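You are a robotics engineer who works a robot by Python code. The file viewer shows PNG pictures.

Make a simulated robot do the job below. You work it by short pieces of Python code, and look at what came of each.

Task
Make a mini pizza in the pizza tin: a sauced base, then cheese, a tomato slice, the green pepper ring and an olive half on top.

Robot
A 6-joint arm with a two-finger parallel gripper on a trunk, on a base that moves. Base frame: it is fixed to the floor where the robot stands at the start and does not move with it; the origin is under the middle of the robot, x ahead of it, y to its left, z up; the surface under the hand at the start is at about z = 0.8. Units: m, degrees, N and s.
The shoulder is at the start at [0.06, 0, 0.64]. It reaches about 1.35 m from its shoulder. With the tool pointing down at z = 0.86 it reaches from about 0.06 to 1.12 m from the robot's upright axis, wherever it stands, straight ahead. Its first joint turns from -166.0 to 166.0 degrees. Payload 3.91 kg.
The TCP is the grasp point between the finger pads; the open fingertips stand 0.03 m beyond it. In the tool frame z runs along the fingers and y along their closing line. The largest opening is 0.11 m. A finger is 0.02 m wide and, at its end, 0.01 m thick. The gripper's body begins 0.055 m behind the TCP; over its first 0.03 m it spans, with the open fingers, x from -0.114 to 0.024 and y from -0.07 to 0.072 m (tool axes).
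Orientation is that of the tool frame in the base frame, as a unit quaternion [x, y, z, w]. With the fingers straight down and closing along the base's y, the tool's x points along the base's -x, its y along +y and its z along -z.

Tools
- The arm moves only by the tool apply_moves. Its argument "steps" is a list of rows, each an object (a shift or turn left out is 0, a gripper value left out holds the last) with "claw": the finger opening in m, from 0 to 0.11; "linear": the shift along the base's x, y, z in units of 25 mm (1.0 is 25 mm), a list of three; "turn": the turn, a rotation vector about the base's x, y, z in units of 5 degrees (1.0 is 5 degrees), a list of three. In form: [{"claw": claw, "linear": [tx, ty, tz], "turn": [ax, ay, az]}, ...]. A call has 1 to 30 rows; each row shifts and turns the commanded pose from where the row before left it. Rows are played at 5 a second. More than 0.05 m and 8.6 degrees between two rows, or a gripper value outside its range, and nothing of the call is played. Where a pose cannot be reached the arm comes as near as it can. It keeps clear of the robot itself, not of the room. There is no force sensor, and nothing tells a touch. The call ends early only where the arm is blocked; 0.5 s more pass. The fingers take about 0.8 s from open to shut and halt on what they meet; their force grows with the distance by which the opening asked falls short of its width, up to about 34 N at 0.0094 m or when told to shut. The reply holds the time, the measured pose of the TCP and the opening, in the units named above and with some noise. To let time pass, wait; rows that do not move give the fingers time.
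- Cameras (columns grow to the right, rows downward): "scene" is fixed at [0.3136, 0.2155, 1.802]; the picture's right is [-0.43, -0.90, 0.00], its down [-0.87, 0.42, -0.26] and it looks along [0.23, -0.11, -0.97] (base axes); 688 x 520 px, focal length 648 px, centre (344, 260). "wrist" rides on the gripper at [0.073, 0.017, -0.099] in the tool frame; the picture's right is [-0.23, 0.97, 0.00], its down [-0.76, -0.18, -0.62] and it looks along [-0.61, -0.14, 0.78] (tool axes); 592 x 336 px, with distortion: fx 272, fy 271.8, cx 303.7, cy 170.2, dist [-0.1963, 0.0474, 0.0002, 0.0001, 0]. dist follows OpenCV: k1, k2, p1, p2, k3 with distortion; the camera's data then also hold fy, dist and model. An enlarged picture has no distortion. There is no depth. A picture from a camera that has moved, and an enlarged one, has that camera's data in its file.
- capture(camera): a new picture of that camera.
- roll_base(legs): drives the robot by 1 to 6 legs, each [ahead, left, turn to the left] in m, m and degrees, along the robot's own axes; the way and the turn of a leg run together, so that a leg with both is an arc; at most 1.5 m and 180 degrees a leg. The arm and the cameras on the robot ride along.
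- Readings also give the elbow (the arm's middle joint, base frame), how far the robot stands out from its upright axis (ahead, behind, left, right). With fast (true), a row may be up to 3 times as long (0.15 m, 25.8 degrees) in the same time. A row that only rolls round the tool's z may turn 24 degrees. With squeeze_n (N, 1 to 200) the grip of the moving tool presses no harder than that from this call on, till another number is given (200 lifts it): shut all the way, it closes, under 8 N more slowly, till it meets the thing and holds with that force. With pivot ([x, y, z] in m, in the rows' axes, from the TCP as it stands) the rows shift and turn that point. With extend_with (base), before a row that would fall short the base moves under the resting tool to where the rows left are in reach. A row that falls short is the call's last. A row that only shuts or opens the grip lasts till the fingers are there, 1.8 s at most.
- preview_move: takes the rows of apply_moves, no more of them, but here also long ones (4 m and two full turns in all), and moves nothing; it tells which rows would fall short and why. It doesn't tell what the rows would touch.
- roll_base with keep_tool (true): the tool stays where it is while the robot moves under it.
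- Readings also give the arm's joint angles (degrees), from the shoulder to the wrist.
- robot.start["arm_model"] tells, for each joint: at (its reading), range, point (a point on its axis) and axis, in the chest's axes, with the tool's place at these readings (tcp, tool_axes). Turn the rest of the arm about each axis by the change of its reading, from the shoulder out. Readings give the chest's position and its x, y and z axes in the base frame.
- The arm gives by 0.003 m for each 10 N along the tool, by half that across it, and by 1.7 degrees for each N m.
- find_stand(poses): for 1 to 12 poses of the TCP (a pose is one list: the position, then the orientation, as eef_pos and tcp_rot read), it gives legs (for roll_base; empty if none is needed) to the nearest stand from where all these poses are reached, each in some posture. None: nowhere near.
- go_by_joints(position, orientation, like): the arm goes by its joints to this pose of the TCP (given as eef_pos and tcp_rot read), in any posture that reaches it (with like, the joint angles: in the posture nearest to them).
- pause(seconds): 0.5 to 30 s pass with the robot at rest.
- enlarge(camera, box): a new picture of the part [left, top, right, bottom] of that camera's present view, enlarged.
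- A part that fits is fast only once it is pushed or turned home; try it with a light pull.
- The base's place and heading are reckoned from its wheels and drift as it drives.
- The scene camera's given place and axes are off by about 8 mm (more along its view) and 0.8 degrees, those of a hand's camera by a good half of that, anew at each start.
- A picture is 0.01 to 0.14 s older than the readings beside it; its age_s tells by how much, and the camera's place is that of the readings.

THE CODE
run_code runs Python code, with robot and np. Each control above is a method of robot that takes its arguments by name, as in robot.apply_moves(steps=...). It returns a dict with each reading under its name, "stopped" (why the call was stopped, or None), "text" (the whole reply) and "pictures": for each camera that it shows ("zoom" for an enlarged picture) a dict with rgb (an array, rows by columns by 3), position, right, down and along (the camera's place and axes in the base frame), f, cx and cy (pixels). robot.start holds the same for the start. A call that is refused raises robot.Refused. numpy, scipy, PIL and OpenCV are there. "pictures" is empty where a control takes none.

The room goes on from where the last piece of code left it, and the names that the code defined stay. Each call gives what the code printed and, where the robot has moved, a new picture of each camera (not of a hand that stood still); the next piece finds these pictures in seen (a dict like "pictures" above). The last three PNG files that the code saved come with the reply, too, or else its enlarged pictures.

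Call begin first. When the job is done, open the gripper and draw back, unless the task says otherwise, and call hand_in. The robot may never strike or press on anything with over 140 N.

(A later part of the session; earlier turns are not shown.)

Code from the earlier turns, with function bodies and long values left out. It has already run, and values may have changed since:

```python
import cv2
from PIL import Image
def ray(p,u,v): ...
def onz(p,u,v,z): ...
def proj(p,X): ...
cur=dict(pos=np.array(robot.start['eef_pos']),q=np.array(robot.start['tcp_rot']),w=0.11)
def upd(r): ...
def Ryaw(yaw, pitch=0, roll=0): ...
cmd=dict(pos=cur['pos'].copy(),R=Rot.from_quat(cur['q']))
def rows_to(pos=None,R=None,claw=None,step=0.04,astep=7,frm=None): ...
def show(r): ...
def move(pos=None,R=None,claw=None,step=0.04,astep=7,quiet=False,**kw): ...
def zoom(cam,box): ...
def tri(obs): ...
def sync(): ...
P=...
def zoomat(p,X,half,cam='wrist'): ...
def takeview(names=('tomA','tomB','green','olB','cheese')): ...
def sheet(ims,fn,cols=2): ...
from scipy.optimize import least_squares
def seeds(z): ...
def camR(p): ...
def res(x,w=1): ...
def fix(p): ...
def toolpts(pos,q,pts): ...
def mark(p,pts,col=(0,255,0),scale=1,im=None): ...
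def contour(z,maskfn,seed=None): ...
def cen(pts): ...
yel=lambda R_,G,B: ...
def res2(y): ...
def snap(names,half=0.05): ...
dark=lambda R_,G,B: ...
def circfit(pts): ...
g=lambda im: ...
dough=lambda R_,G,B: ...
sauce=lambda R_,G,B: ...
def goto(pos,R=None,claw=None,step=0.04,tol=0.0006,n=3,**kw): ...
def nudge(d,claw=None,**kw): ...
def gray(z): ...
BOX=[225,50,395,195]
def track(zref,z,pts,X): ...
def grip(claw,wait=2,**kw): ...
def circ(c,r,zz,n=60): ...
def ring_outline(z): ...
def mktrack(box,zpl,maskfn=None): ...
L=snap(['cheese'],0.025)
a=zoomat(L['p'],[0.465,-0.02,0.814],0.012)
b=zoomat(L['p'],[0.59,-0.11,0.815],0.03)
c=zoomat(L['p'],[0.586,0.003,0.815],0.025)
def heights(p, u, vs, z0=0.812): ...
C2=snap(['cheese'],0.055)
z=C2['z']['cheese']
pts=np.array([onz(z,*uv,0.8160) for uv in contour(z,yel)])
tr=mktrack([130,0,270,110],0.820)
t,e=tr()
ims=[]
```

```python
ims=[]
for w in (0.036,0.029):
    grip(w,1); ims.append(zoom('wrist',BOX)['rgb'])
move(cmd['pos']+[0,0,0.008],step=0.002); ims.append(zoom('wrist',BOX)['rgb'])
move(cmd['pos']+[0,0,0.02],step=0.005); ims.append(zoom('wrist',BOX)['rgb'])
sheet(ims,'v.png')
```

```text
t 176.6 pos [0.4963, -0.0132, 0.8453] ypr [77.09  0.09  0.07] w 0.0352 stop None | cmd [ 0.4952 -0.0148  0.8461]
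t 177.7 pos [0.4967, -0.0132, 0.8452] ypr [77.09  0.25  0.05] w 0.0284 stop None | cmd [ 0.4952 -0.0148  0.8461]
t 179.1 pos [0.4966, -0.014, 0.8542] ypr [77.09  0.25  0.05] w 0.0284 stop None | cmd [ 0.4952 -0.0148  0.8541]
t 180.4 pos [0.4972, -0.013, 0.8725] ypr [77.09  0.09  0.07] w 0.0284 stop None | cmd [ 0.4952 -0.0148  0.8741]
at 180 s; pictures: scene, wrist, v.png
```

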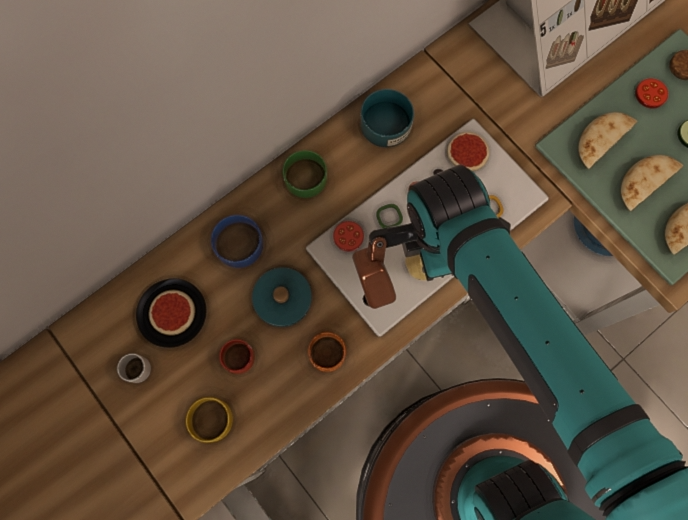

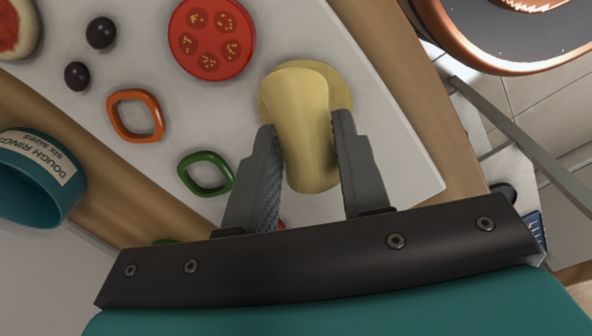

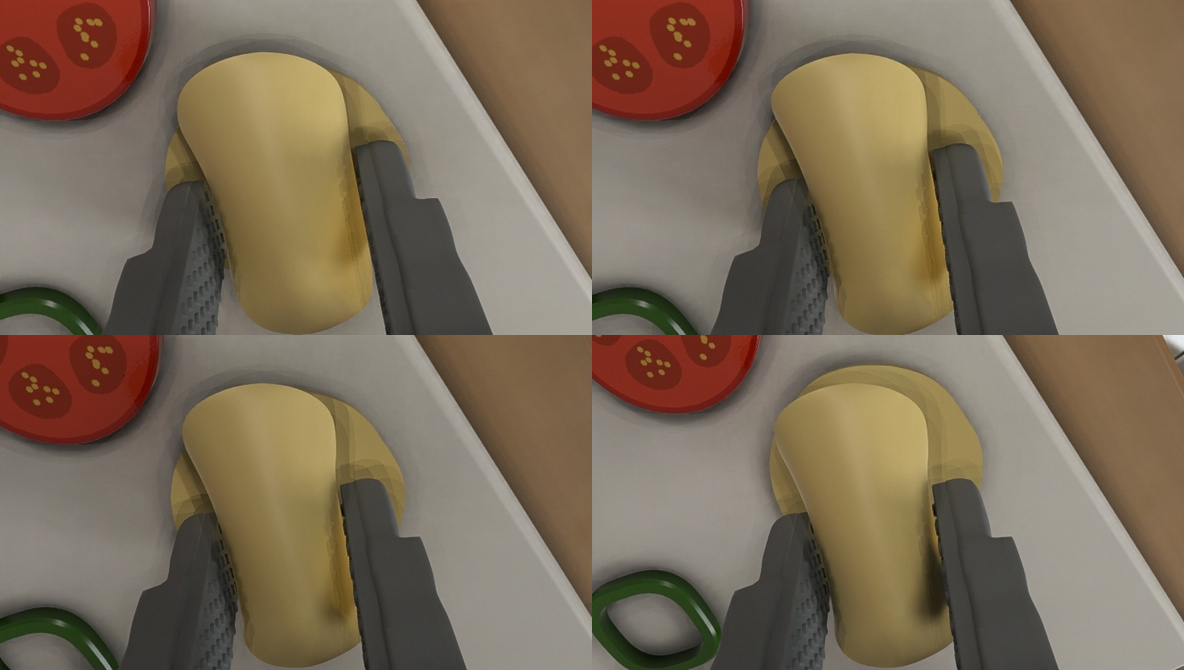

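```python
move([0.4952,-0.0148,0.91],step=0.008)
ims=[zoom('wrist',BOX)['rgb']]
move([0.585,0.365,0.91],Ryaw(103),step=0.016,astep=3)
move([0.5997,0.384,0.865],step=0.008)
ims.append(zoom('wrist',BOX)['rgb'])
G=snap(['tin'],0.065); z=G['z']['tin']
im=mark(z,circ([0.5997,0.384],0.036,0.808)); ims.append(im)
sheet(ims,'v.png')
```

```text
t 181.7 pos [0.495, -0.0144, 0.9099] ypr [77.09  0.09  0.07] w 0.0284 stop None | cmd [ 0.4952 -0.0148  0.91  ]
t 187.7 pos [0.5868, 0.3652, 0.9087] ypr [103.23   0.13  -0.39] w 0.0284 stop None | cmd [0.585 0.365 0.91 ]
t 189.7 pos [0.6018, 0.3857, 0.8661] ypr [103.23   0.27  -0.21] w 0.0284 stop None | cmd [0.5997 0.384  0.865 ]
at 190 s; pictures: scene, wrist, v.png
```

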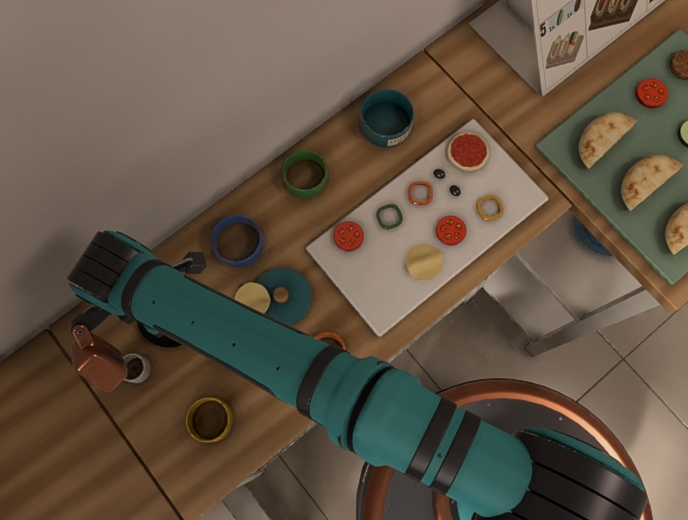

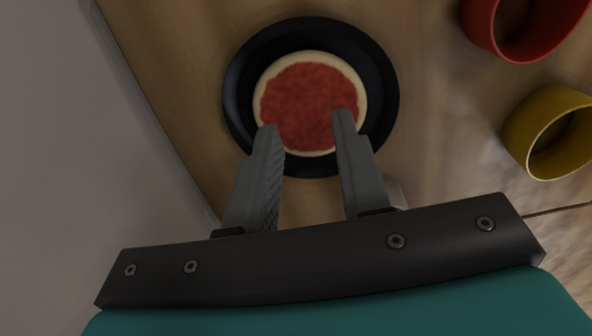

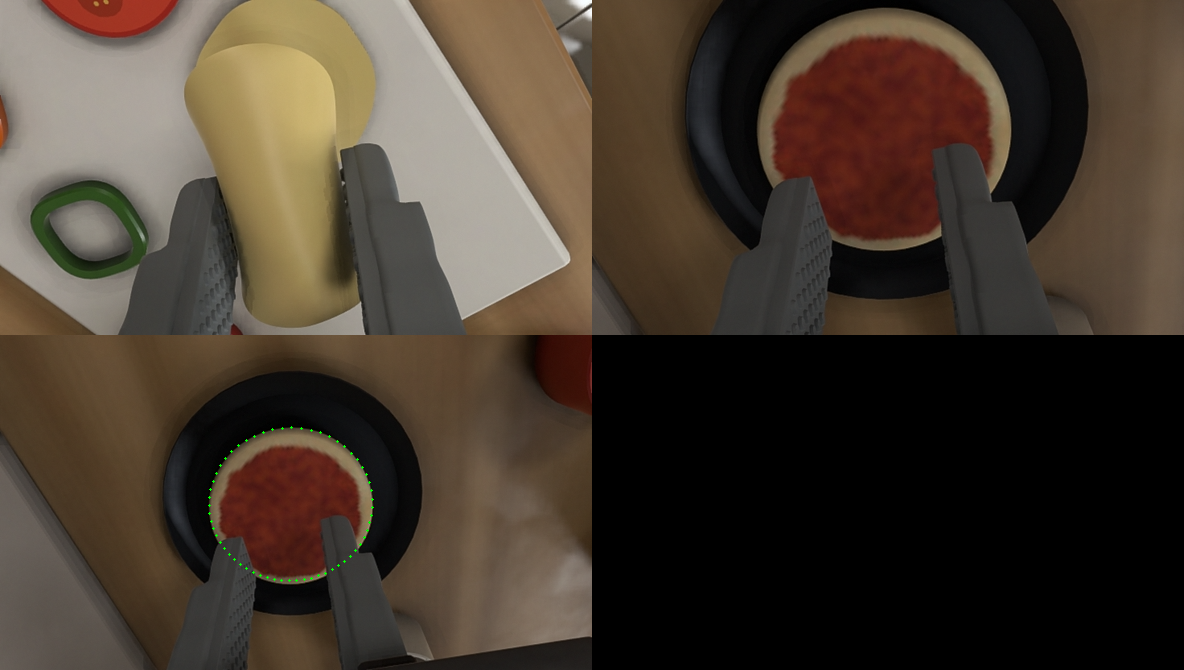

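```python
print(onz(seen['scene'],252,298,0.81))
P['ch2']=[0.558,0.262,0.808]
move([0.59,0.37,0.93],step=0.02,claw=0.11)
move([0.555,0.24,0.93],Ryaw(90),step=0.03)
D1=snap(['ch2'],0.06)
move([0.50,0.25,0.92],Ryaw(10),step=0.03,astep=6)
D2=snap(['ch2'],0.06)
sheet([D1['p']['rgb'],D2['p']['rgb'],D1['z']['ch2']['rgb'],D2['z']['ch2']['rgb']],'v.png')
```

```text
[0.5575 0.2571 0.81  ]
t 191.4 pos [0.5911, 0.3717, 0.9287] ypr [103.23   0.27  -0.21] w 0.1101 stop None | cmd [0.59 0.37 0.93]
t 192.9 pos [0.558, 0.2418, 0.9302] ypr [90.   -0.16  0.16] w 0.1101 stop None | cmd [0.555 0.24  0.93 ]
t 196.8 pos [0.5013, 0.2507, 0.9203] ypr [10.21  0.11  0.01] w 0.1101 stop None | cmd [0.5  0.25 0.92]
at 197 s; pictures: scene, wrist, v.png
```

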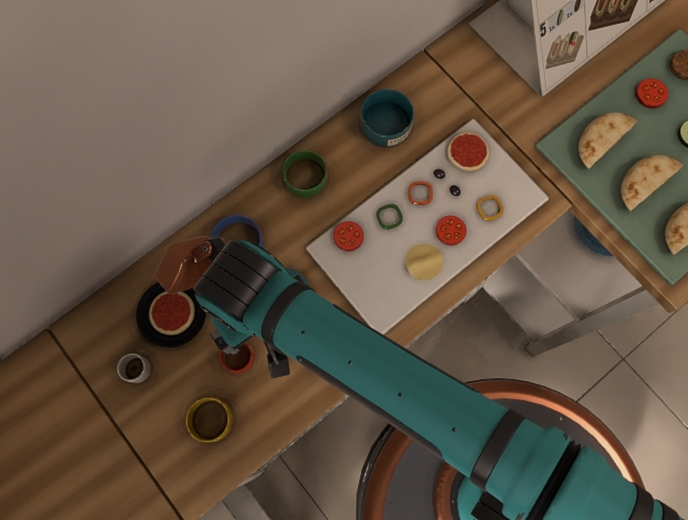

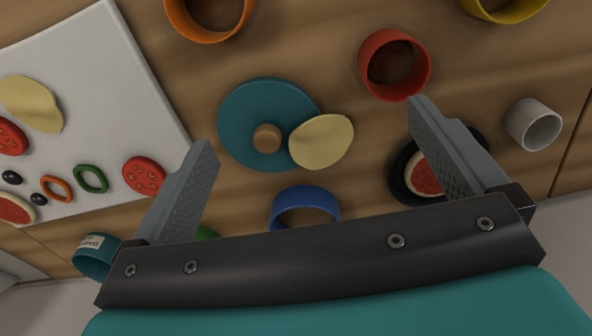

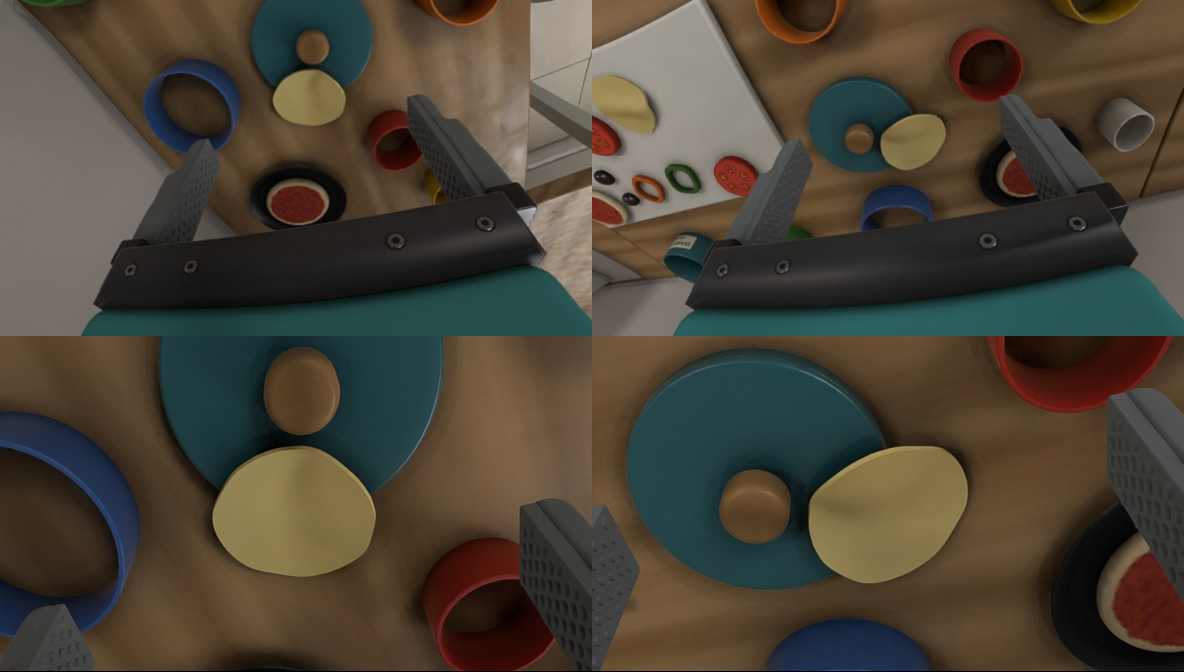

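```python
from scipy.spatial import cKDTree
yel2=lambda R_,G,B:(G>B*1.3)&(G>R_*0.8)&(R_>75)
def onplane(p,uv,pl,c0):
    o=p['position']; d=np.array([ray(p,*x)[1] for x in uv]); n=np.array([-pl[1],-pl[2],1.]); X0=np.array([c0[0],c0[1],pl[0]])
    t=((X0-o)@n)/(d@n); return o+d*t[:,None]
cs=[(D['z']['ch2'],contour(D['z']['ch2'],yel2)) for D in (D1,D2)]
c0=[0.558,0.262]
def f(pl):
    A=onplane(cs[0][0],cs[0][1][::5],pl,c0);B=onplane(cs[1][0],cs[1][1],pl,c0); return cKDTree(B).query(A)[0]*1000
s=least_squares(f,[0.81,0,0],x_scale=[0.001,0.05,0.05]); print(s.x,np.sqrt(np.mean(s.fun**2)))
A=onplane(cs[0][0],cs[0][1],s.x,c0); print(cen(A)); print(A[::30])
print('knob top',tri([(D1['z']['ch2'],302,396-336),(D2['z']['ch2'],755-592,513-336)]))
teal=lambda R_,G,B:(G>R_*1.25)&(B>R_*1.25)&(G>B*0.8)
for zz in (0.805,0.81,0.815):
    print(zz,circfit(np.array([onz(D1['z']['ch2'],u,v-336,zz) for u,v in [(160,365),(170,430),(200,480),(442,370),(430,430),(395,480)]])),
      circfit(np.array([onz(D2['z']['ch2'],u-592,v-336,zz) for u,v in [(628,465),(650,530),(700,572),(780,589),(830,579),(880,440)]])))
move([0.46,0.25,0.92],Ryaw(10,-25),astep=6)
D3=snap(['ch2'],0.045)
sheet([D3['z']['ch2']['rgb'][::-1,::-1]],'v.png',1)
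```

```text
[ 0.8116 -0.0781 -0.2541] 1.4622329829193659
(array([0.5584, 0.2617]), np.float64(0.060321907420931346))
[[0.551  0.2322 0.8197]
 [0.5608 0.2319 0.819 ]
 [0.5728 0.2356 0.8171]
 [0.5838 0.2454 0.8138]
 [0.59   0.2579 0.8101]
 [0.5869 0.2733 0.8064]
 [0.577  0.2842 0.8044]
 [0.5651 0.289  0.8041]
 [0.5524 0.2905 0.8048]
 [0.5393 0.2865 0.8068]
 [0.5298 0.2746 0.8106]
 [0.528  0.2609 0.8142]
 [0.5337 0.2469 0.8173]
 [0.5426 0.2359 0.8194]]
knob top (array([0.5462, 0.2157, 0.8262]), [0.0005, 0.0005])
0.805 (array([0.547 , 0.2187]), np.float64(0.0972), np.float64(0.00026)) (array([0.5492, 0.2154]), np.float64(0.0975), np.float64(0.00042))
0.81 (array([0.5468, 0.2175]), np.float64(0.095), np.float64(0.00026)) (array([0.5464, 0.2163]), np.float64(0.0952), np.float64(0.00041))
0.815 (array([0.5467, 0.2164]), np.float64(0.0929), np.float64(0.00025)) (array([0.5435, 0.2172]), np.float64(0.093), np.float64(0.0004))
t 198.7 pos [0.4616, 0.2499, 0.9207] ypr [ 10.14 -25.05  -0.14] w 0.1101 stop None | cmd [0.46 0.25 0.92]
at 199 s; pictures: scene, wrist, v.png
```

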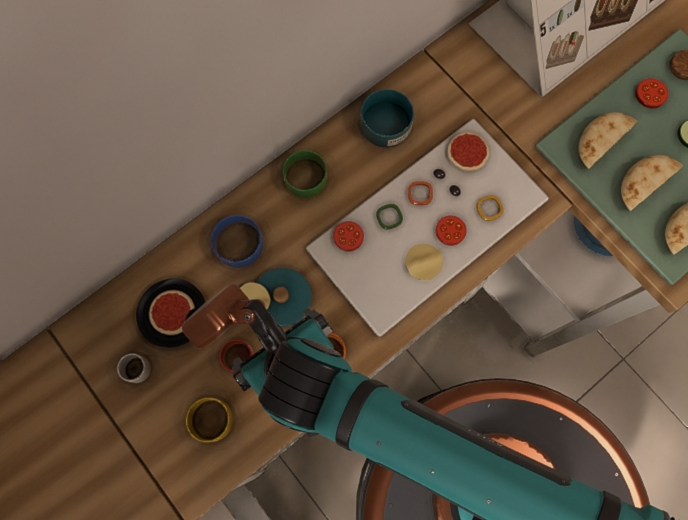

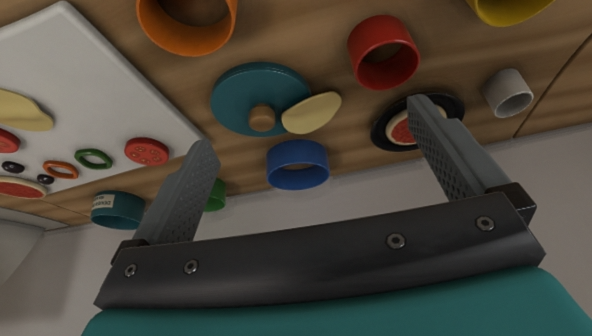

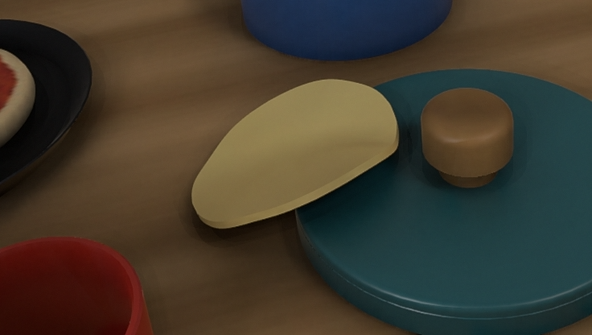

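```python
for zz in (0.825,0.83,0.835):
    print('blue top',zz,circfit(np.array([onz(D1['p'],u,v,zz) for u,v in [(144,105),(152,80),(185,70),(215,82),(233,118),(226,142),(160,137)]])))
print('blue foot',[onz(D1['z']['ch2'],u,v-336,0.80) for u,v in [(140,520),(128,475),(100,440),(50,415)]])
print('red foot',[onz(D1['z']['ch2'],u,v-336,0.80) for u,v in [(424,590),(440,555),(480,538)]])
move([0.52,0.25,0.92],Ryaw(40,0),astep=6,claw=0.072)
RC=Ryaw(74,15); tz=RC.apply([0,0,1]); print(tz)
tip=np.array([0.5588,0.2630,0.8075])   # middle between the tips
TC=tip-0.03*tz; print(TC)
move(TC-0.07*tz,RC,astep=6)
move(TC-0.03*tz,step=0.012)
D4=snap(['ch2'],0.06)
z=D4['z']['ch2']; im=mark(z,A[::8],scale=2)
foot=[tip+RC.apply([sx*0.0095,sy*w,0]) for sx in (-1,0,1) for sy in(-1,1) for w in (0.036,0.046)]
im=mark(z,foot,(255,0,255),scale=2,im=im); Image.fromarray(im).save('v.png')
```

```text
blue top 0.825 (array([0.6621, 0.2434]), np.float64(0.0817), np.float64(0.00045))
blue top 0.83 (array([0.6591, 0.2415]), np.float64(0.0797), np.float64(0.00044))
blue top 0.835 (array([0.6561, 0.2397]), np.float64(0.0777), np.float64(0.00043))
blue foot [array([0.6206, 0.2531, 0.8   ]), array([0.6184, 0.2347, 0.8   ]), array([0.6236, 0.2199, 0.8   ]), array([0.6379, 0.2076, 0.8   ])]
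red foot [array([0.5106, 0.311 , 0.8   ]), array([0.5027, 0.2954, 0.8   ]), array([0.4862, 0.2912, 0.8   ])]
t 201.6 pos [0.5226, 0.251, 0.9187] ypr [40.39  0.23 -0.28] w 0.0741 stop None | cmd [0.52 0.25 0.92]
[-0.0713 -0.2488 -0.9659]
[0.5609 0.2705 0.8365]
t 203.6 pos [0.5689, 0.2903, 0.9036] ypr [74.52 15.35  0.13] w 0.0711 stop None | cmd [0.5659 0.2879 0.9041]
t 205.0 pos [0.5652, 0.2791, 0.8637] ypr [74.34 15.17 -0.04] w 0.0711 stop None | cmd [0.5631 0.2779 0.8655]
at 205 s; pictures: scene, wrist, v.png
```

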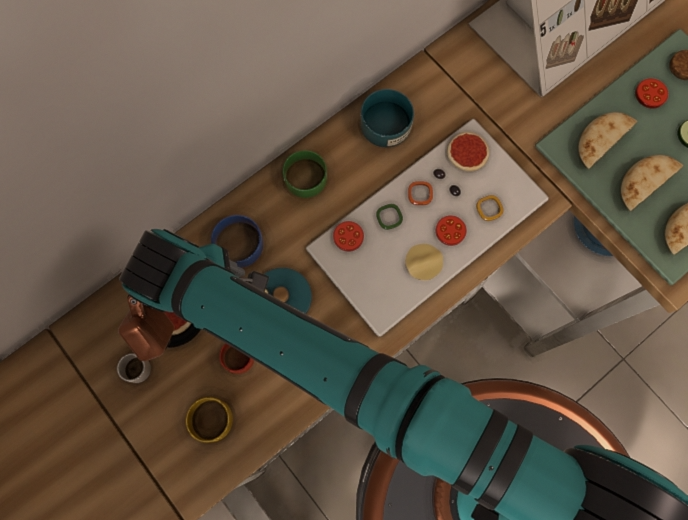

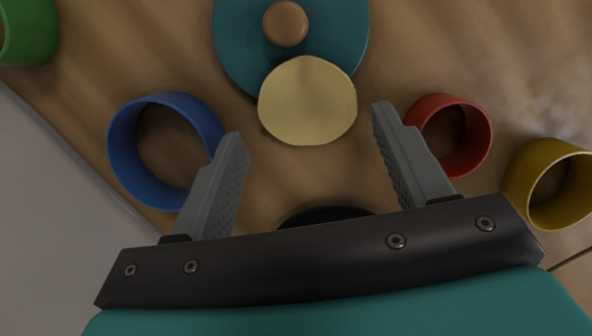

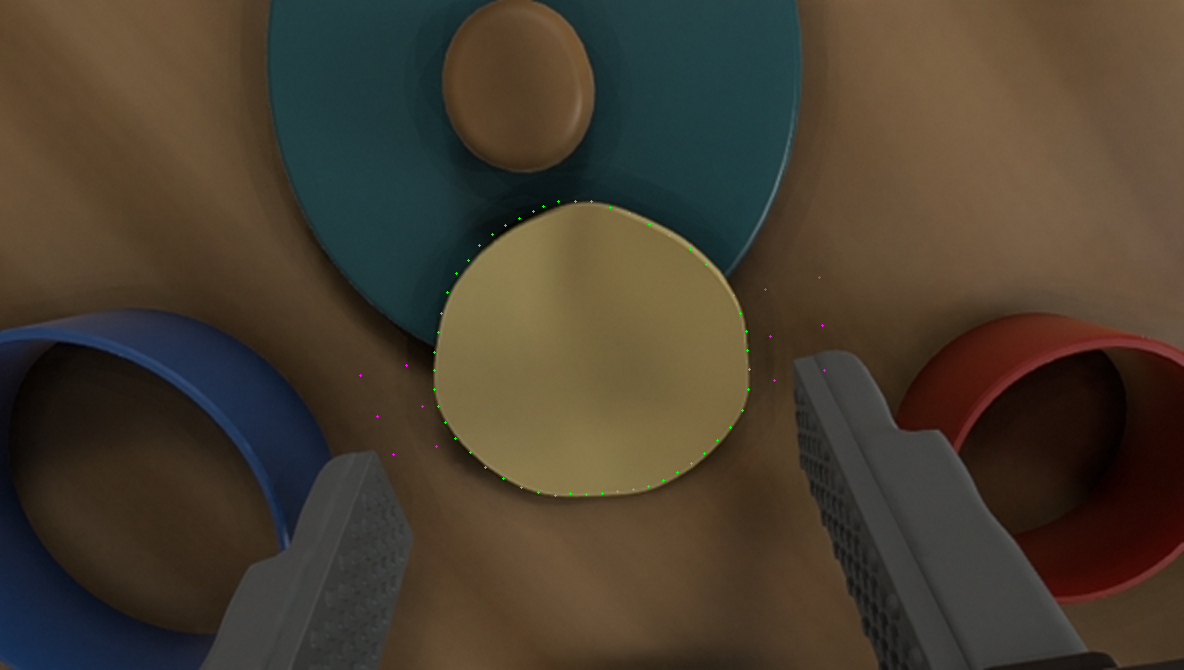

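```python
cmd['pos']=cmd['pos']+np.array([0.0017,0.001,-0.001])
def tipto(t,**kw): return move(np.array(t)-0.03*tz,**kw)
tipto([0.5592,0.2645,0.8062],step=0.005)
ims=[zoom('wrist',BOX)['rgb']]
grip(0.057,1); ims.append(zoom('wrist',BOX)['rgb'])
tipto([0.5592,0.2645,0.8078]); grip(0.050,1); ims.append(zoom('wrist',BOX)['rgb'])
sheet(ims,'v.png')
```

```text
t 207.4 pos [0.5623, 0.2721, 0.8358] ypr [74.35 15.1   0.06] w 0.0711 stop None | cmd [0.5613 0.272  0.8352]
t 209.0 pos [0.5626, 0.2722, 0.8355] ypr [74.35 14.94  0.08] w 0.0565 stop None | cmd [0.5613 0.272  0.8352]
t 209.6 pos [0.5614, 0.2718, 0.8359] ypr [74.35 14.94  0.08] w 0.0565 stop None | cmd [0.5613 0.272  0.8368]
t 211.4 pos [0.5603, 0.2715, 0.8369] ypr [74.29 14.87 -0.41] w 0.0501 stop None | cmd [0.5613 0.272  0.8368]
at 211 s; pictures: scene, wrist, v.png
```

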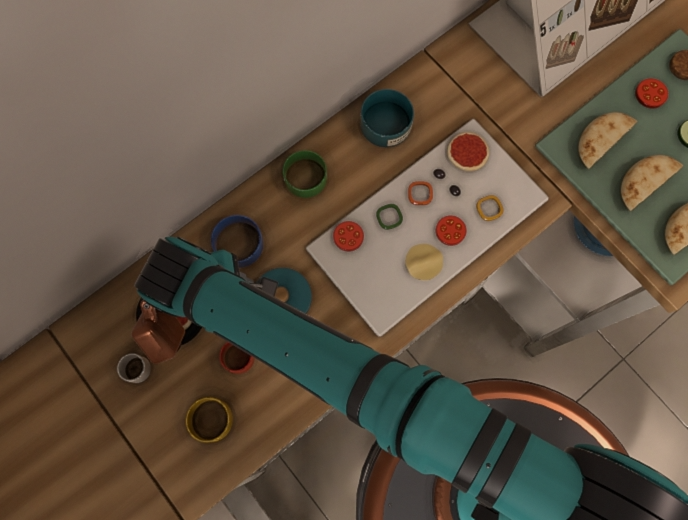

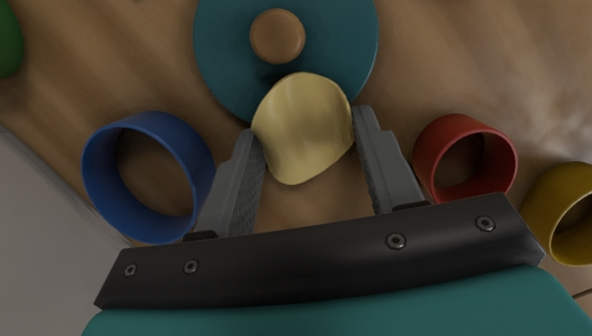

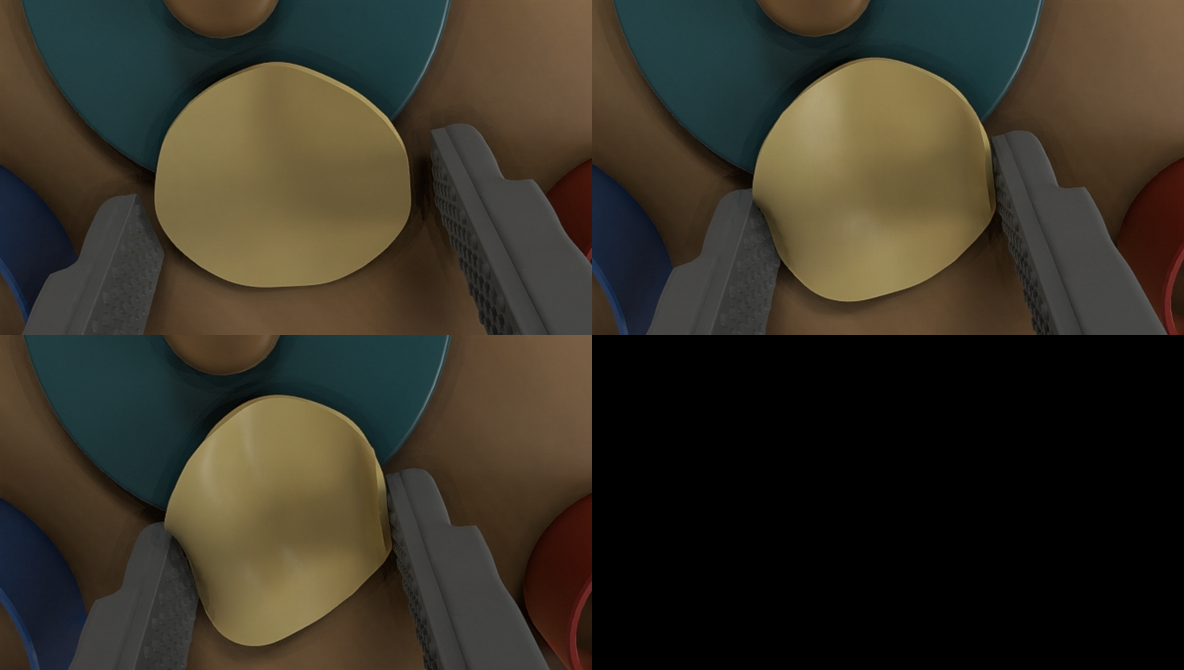

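```python
ims=[]
tipto([0.5592,0.2645,0.8098]); ims.append(zoom('wrist',BOX)['rgb'])
grip(0.043,1); ims.append(zoom('wrist',BOX)['rgb'])
tipto([0.5592,0.2645,0.812]); ims.append(zoom('wrist',BOX)['rgb'])
grip(0.036,1); ims.append(zoom('wrist',BOX)['rgb'])
sheet(ims,'v.png')
```

```text
t 212.0 pos [0.5603, 0.2727, 0.8376] ypr [74.29 14.87 -0.41] w 0.0501 stop None | cmd [0.5613 0.272  0.8388]
t 217.3 pos [0.5602, 0.2731, 0.838] ypr [74.32 14.99 -0.18] w 0.0431 stop None | cmd [0.5613 0.272  0.8388]
t 217.9 pos [0.5612, 0.2728, 0.841] ypr [74.32 14.99 -0.18] w 0.0431 stop None | cmd [0.5613 0.272  0.841 ]
t 218.8 pos [0.5621, 0.2715, 0.8412] ypr [74.32 14.99 -0.18] w 0.0339 stop None | cmd [0.5613 0.272  0.841 ]
at 219 s; pictures: scene, wrist, v.png
```

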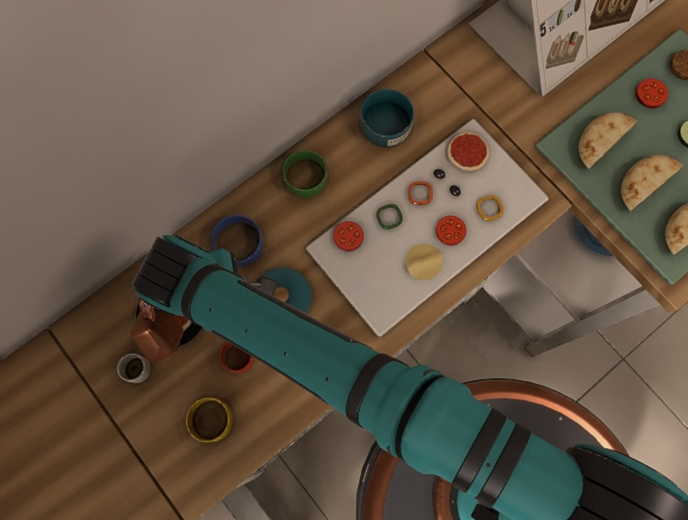

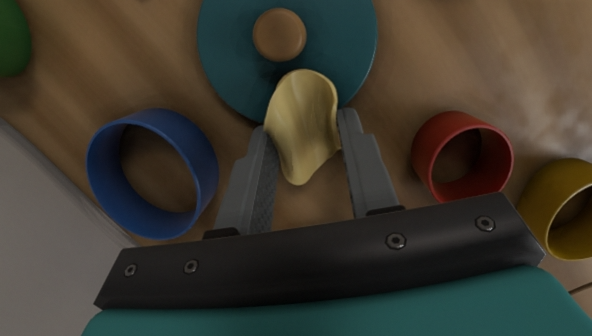

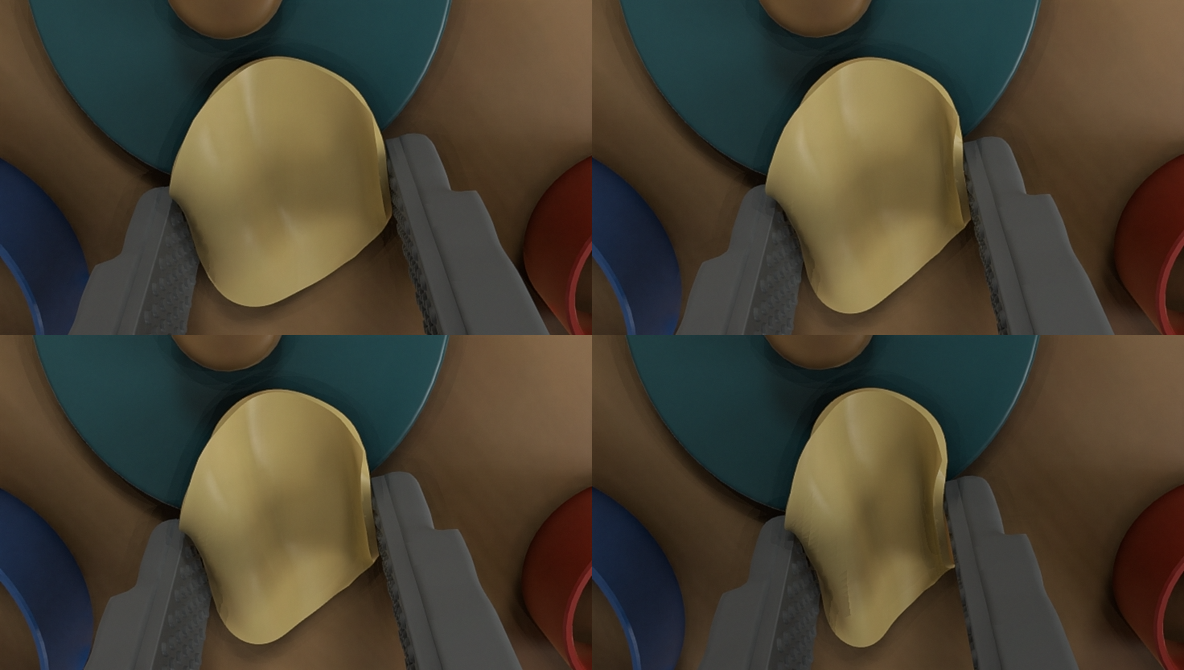

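```python
ims=[]
grip(0.028,1); ims.append(zoom('wrist',BOX)['rgb'])
tipto([0.5600,0.2675,0.824],step=0.003); ims.append(zoom('wrist',BOX)['rgb'])
upd(robot.pause(seconds=2)); ims.append(zoom('wrist',BOX)['rgb'])
upd(robot.pause(seconds=2)); ims.append(zoom('wrist',BOX)['rgb'])
sheet(ims,'v.png')
```

```text
t 219.8 pos [0.5626, 0.2715, 0.8409] ypr [74.33 15.08 -0.11] w 0.0279 stop None | cmd [0.5613 0.272  0.841 ]
t 221.5 pos [0.5631, 0.2742, 0.853] ypr [74.33 15.08 -0.11] w 0.0279 stop None | cmd [0.5621 0.275  0.853 ]
at 225 s; pictures: scene, wrist, v.png
```

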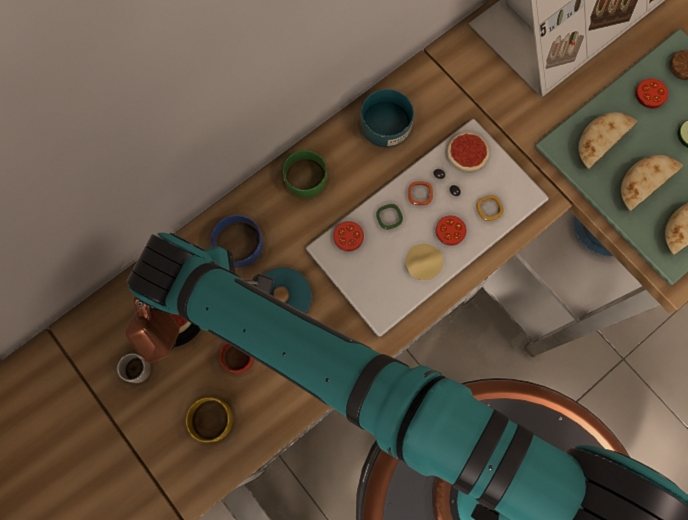

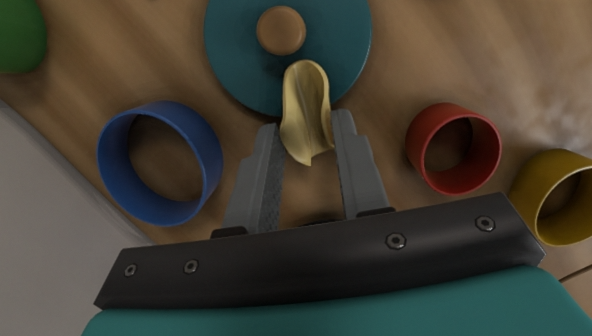

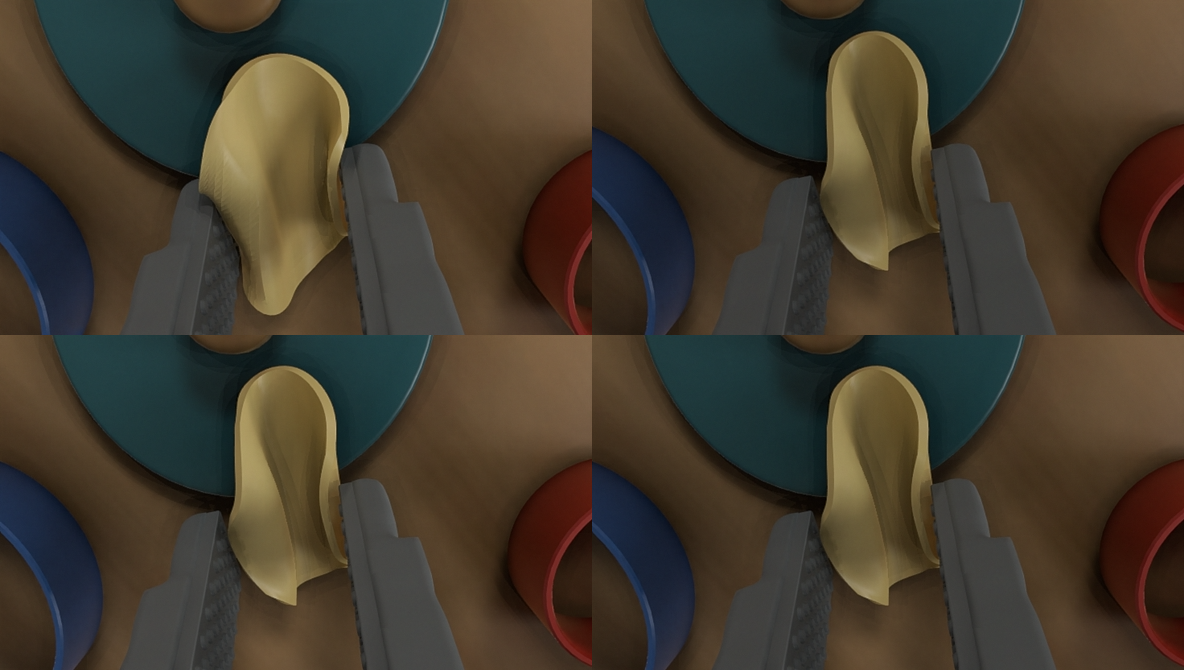

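```python
def tipmove(t,R=None,**kw):
    R_=cmd['R'] if R is None else R
    return move(np.array(t)-0.03*R_.apply([0,0,1]),R,**kw)
ims=[]
tipmove([0.5625,0.275,0.826],Ryaw(74,7),step=0.003,astep=2); ims.append(zoom('wrist',BOX)['rgb'])
tipmove([0.568,0.290,0.826],Ryaw(74,2),step=0.004,astep=2); ims.append(zoom('wrist',BOX)['rgb'])
sheet(ims,'v.png')
```

```text
t 226.8 pos [0.5627, 0.2773, 0.855] ypr [74.35  7.09 -0.24] w 0.0279 stop None | cmd [0.5635 0.2785 0.8558]
t 228.2 pos [0.5666, 0.2915, 0.8567] ypr [74.38  2.25 -0.31] w 0.0279 stop None | cmd [0.5683 0.291  0.856 ]
at 228 s; pictures: scene, wrist, v.png
```

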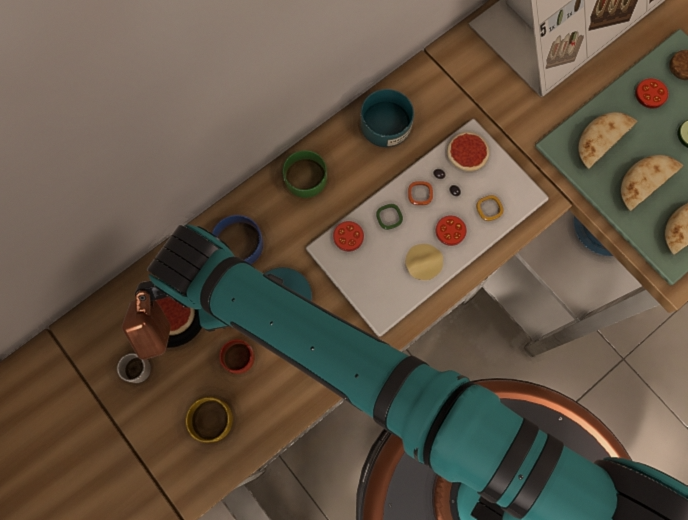

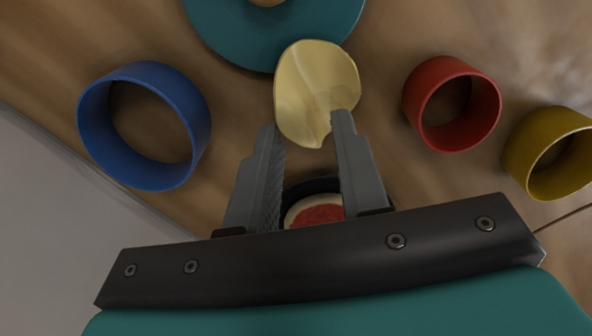

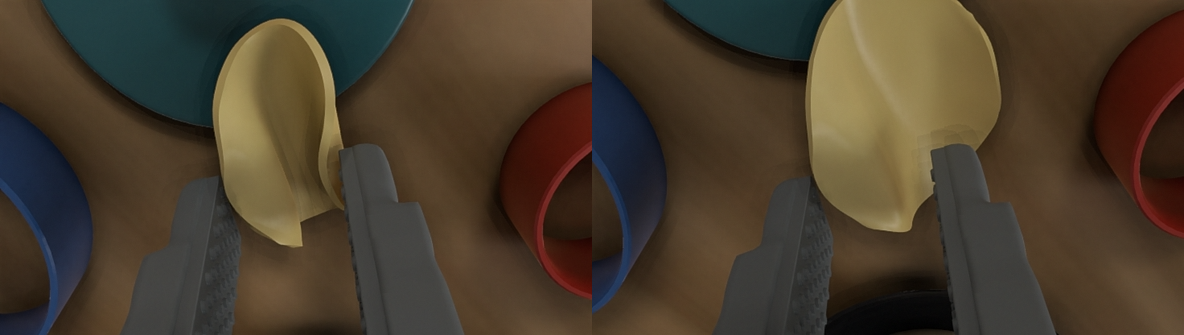

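```python
grip(0.06,1)
ims=[zoom('wrist',[225,20,395,165])['rgb']]
move([0.566,0.28,0.90],Ryaw(74),step=0.012,claw=0.11)
P['ch2']=[0.563,0.28,0.808]
E1=snap(['ch2'],0.045)
move([0.46,0.26,0.91],Ryaw(5,-25),astep=6)
E2=snap(['ch2'],0.04)
move([0.54,0.19,0.91],Ryaw(75,-25),astep=6)
E3=snap(['ch2'],0.04)
sheet(ims+[E1['z']['ch2']['rgb'],E2['z']['ch2']['rgb'][::-1,::-1],E3['z']['ch2']['rgb'][::-1,::-1]],'v.png')
```

```text
t 229.2 pos [0.567, 0.2914, 0.8564] ypr [74.22  2.25 -0.31] w 0.0601 stop None | cmd [0.5683 0.291  0.856 ]
t 230.5 pos [0.5657, 0.2804, 0.9009] ypr [74.31  0.23 -0.11] w 0.1099 stop None | cmd [0.566 0.28  0.9  ]
t 234.1 pos [0.4608, 0.2592, 0.9112] ypr [  5.34 -25.08  -0.25] w 0.1099 stop None | cmd [0.46 0.26 0.91]
t 237.5 pos [0.5394, 0.19, 0.9113] ypr [ 75.24 -25.17  -0.29] w 0.1099 stop None | cmd [0.54 0.19 0.91]
at 238 s; pictures: scene, wrist, v.png
```

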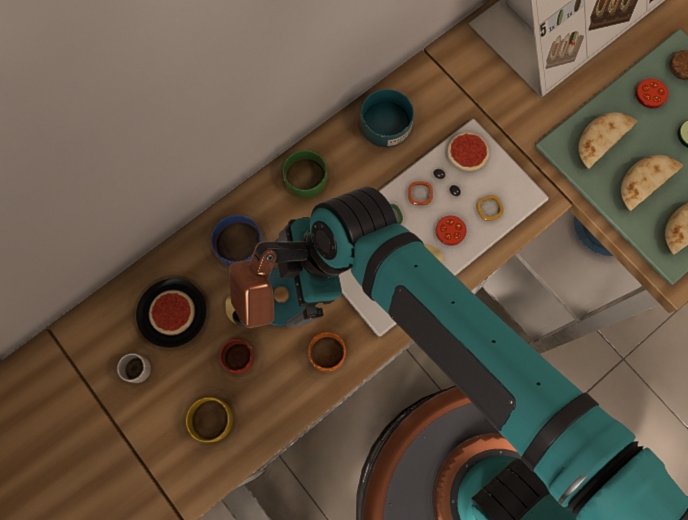

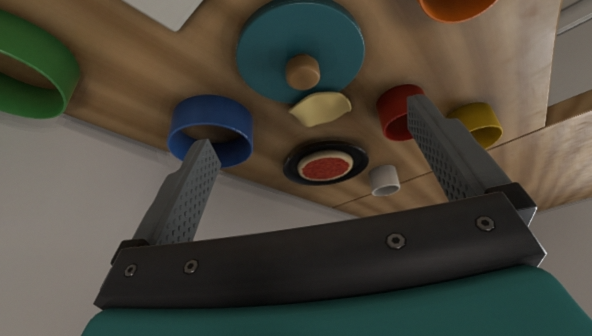

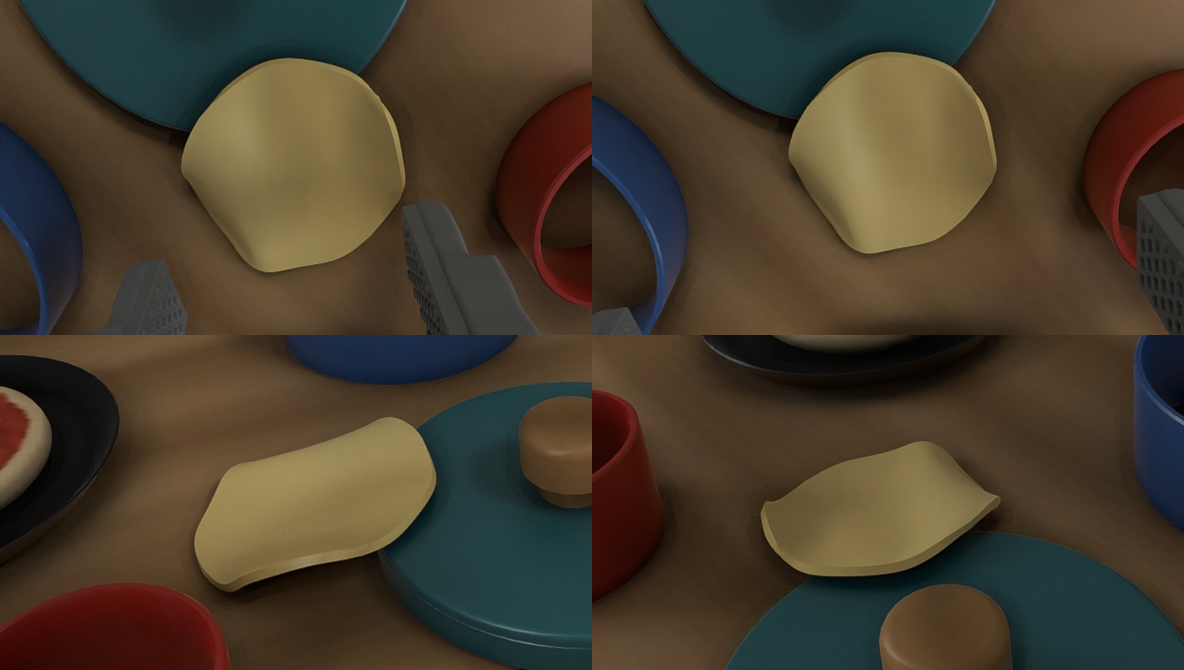

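```python
print('left tip',tri([(E1['z']['ch2'],790-592,155),(E3['z']['ch2'],591-(999-592),334-(500-335))]))
print('ridge far',tri([(E1['z']['ch2'],866-592,252),(E3['z']['ch2'],591-(925-592),334-(442-335)),(E2['z']['ch2'],591-235,334-(465-335))]))
cs=[(D['z']['ch2'],contour(D['z']['ch2'],yel2)) for D in (E1,E2,E3)]
c0=[0.56,0.28]
def f(pl):
    A=onplane(cs[0][0],cs[0][1][::5],pl,c0); return np.concatenate([cKDTree(onplane(c[0],c[1],pl,c0)).query(A)[0]*1000 for c in cs[1:]])
s=least_squares(f,[0.81,0,-0.2],x_scale=[0.001,0.05,0.05]); print(s.x,np.sqrt(np.mean(s.fun**2)))
A=onplane(cs[0][0],cs[0][1],s.x,c0); cc,dd=cen(A); print(cc,dd); print(A[::30])
z=E1['z']['ch2']; print('lid',circfit(np.array([onz(z,u-592,v,0.81) for u,v in [(645,2),(670,45),(715,90),(770,114),(965,50),(995,3)]])))
```

```text
left tip (array([0.5835, 0.2593, 0.8114]), [0.0001, 0.0001])
ridge far (array([0.5809, 0.2967, 0.8065]), [0.0014, 0.0008, 0.0008])
[ 0.8082 -0.0581 -0.2345] 1.3605255921984534
[0.5588 0.2763] 0.05920032505201095
[[0.5479 0.247  0.8166]
 [0.5559 0.2459 0.8164]
 [0.5655 0.2478 0.8154]
 [0.5753 0.2516 0.8139]
 [0.5826 0.2576 0.8121]
 [0.5849 0.2671 0.8098]
 [0.5856 0.2785 0.807 ]
 [0.5856 0.2915 0.804 ]
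 [0.58   0.3012 0.8021]
 [0.5704 0.3039 0.802 ]
 [0.5608 0.3063 0.802 ]
 [0.5493 0.3037 0.8032]
 [0.5388 0.2974 0.8053]
 [0.5327 0.2896 0.8075]
 [0.5307 0.2802 0.8098]
 [0.5303 0.2708 0.8121]
 [0.5329 0.2606 0.8143]
 [0.5383 0.2538 0.8156]
 [0.5444 0.249  0.8164]]
lid (array([0.5484, 0.2154]), np.float64(0.0948), np.float64(0.00042))
at 238 s; pictures: none, as the robot has not moved
```

```python
move([0.559,0.277,0.90],Ryaw(82),0.072,astep=6)
move([0.559,0.277,0.85],step=0.012)
move([0.559,0.277,0.8325],step=0.005)
ims=[zoom('wrist',BOX)['rgb']]
for w in (0.052,0.044,0.036):
    grip(w,1); ims.append(zoom('wrist',BOX)['rgb'])
sheet(ims,'v.png')
```

```text
t 239.5 pos [0.5586, 0.2776, 0.9011] ypr [81.97  0.08 -0.09] w 0.089 stop None | cmd [0.559 0.277 0.9  ]
t 241.5 pos [0.5589, 0.278, 0.8497] ypr [82.13 -0.25 -0.06] w 0.072 stop None | cmd [0.559 0.277 0.85 ]
t 242.7 pos [0.5581, 0.2765, 0.8338] ypr [81.97 -0.32  0.02] w 0.072 stop None | cmd [0.559  0.277  0.8325]
t 244.4 pos [0.5586, 0.2772, 0.8336] ypr [81.97  0.09  0.08] w 0.0506 stop None | cmd [0.559  0.277  0.8325]
t 245.4 pos [0.5583, 0.2775, 0.8339] ypr [81.97  0.26  0.23] w 0.0438 stop None | cmd [0.559  0.277  0.8325]
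t 248.2 pos [0.56, 0.2769, 0.8336] ypr [81.97  0.15 -0.17] w 0.0362 stop None | cmd [0.559  0.277  0.8325]
at 248 s; pictures: scene, wrist, v.png
```

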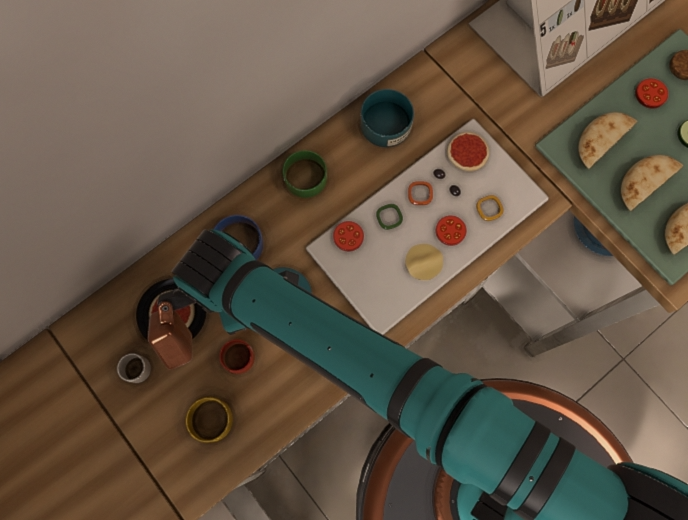

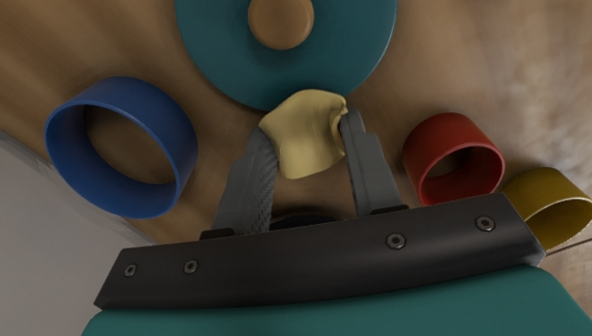

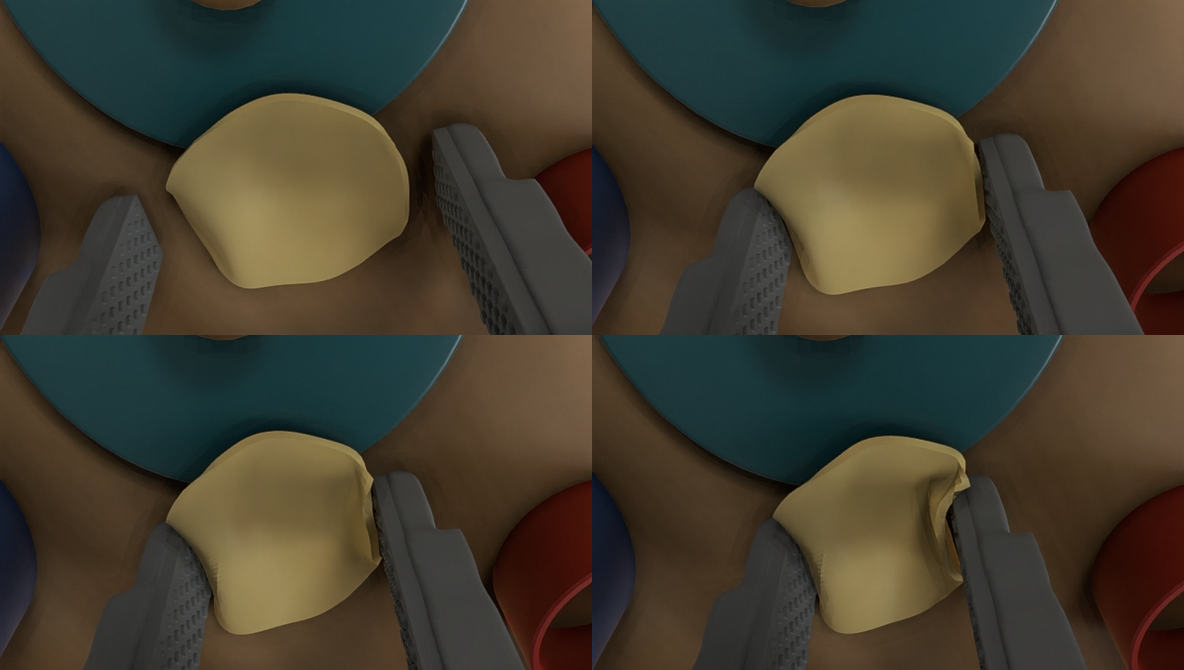

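```python
ims=[]
move([0.559,0.277,0.845],step=0.004); ims.append(zoom('wrist',BOX)['rgb'])
move([0.559,0.277,0.857],step=0.004); ims.append(zoom('wrist',BOX)['rgb'])
upd(robot.pause(seconds=1.5)); ims.append(zoom('wrist',BOX)['rgb'])
sheet(ims,'v.png')
```

```text
t 249.4 pos [0.559, 0.2772, 0.8454] ypr [81.97  0.15 -0.17] w 0.0363 stop None | cmd [0.559 0.277 0.845]
t 250.5 pos [0.5596, 0.277, 0.8581] ypr [81.97  0.15 -0.17] w 0.0363 stop None | cmd [0.559 0.277 0.857]
at 252 s; pictures: scene, wrist, v.png
```

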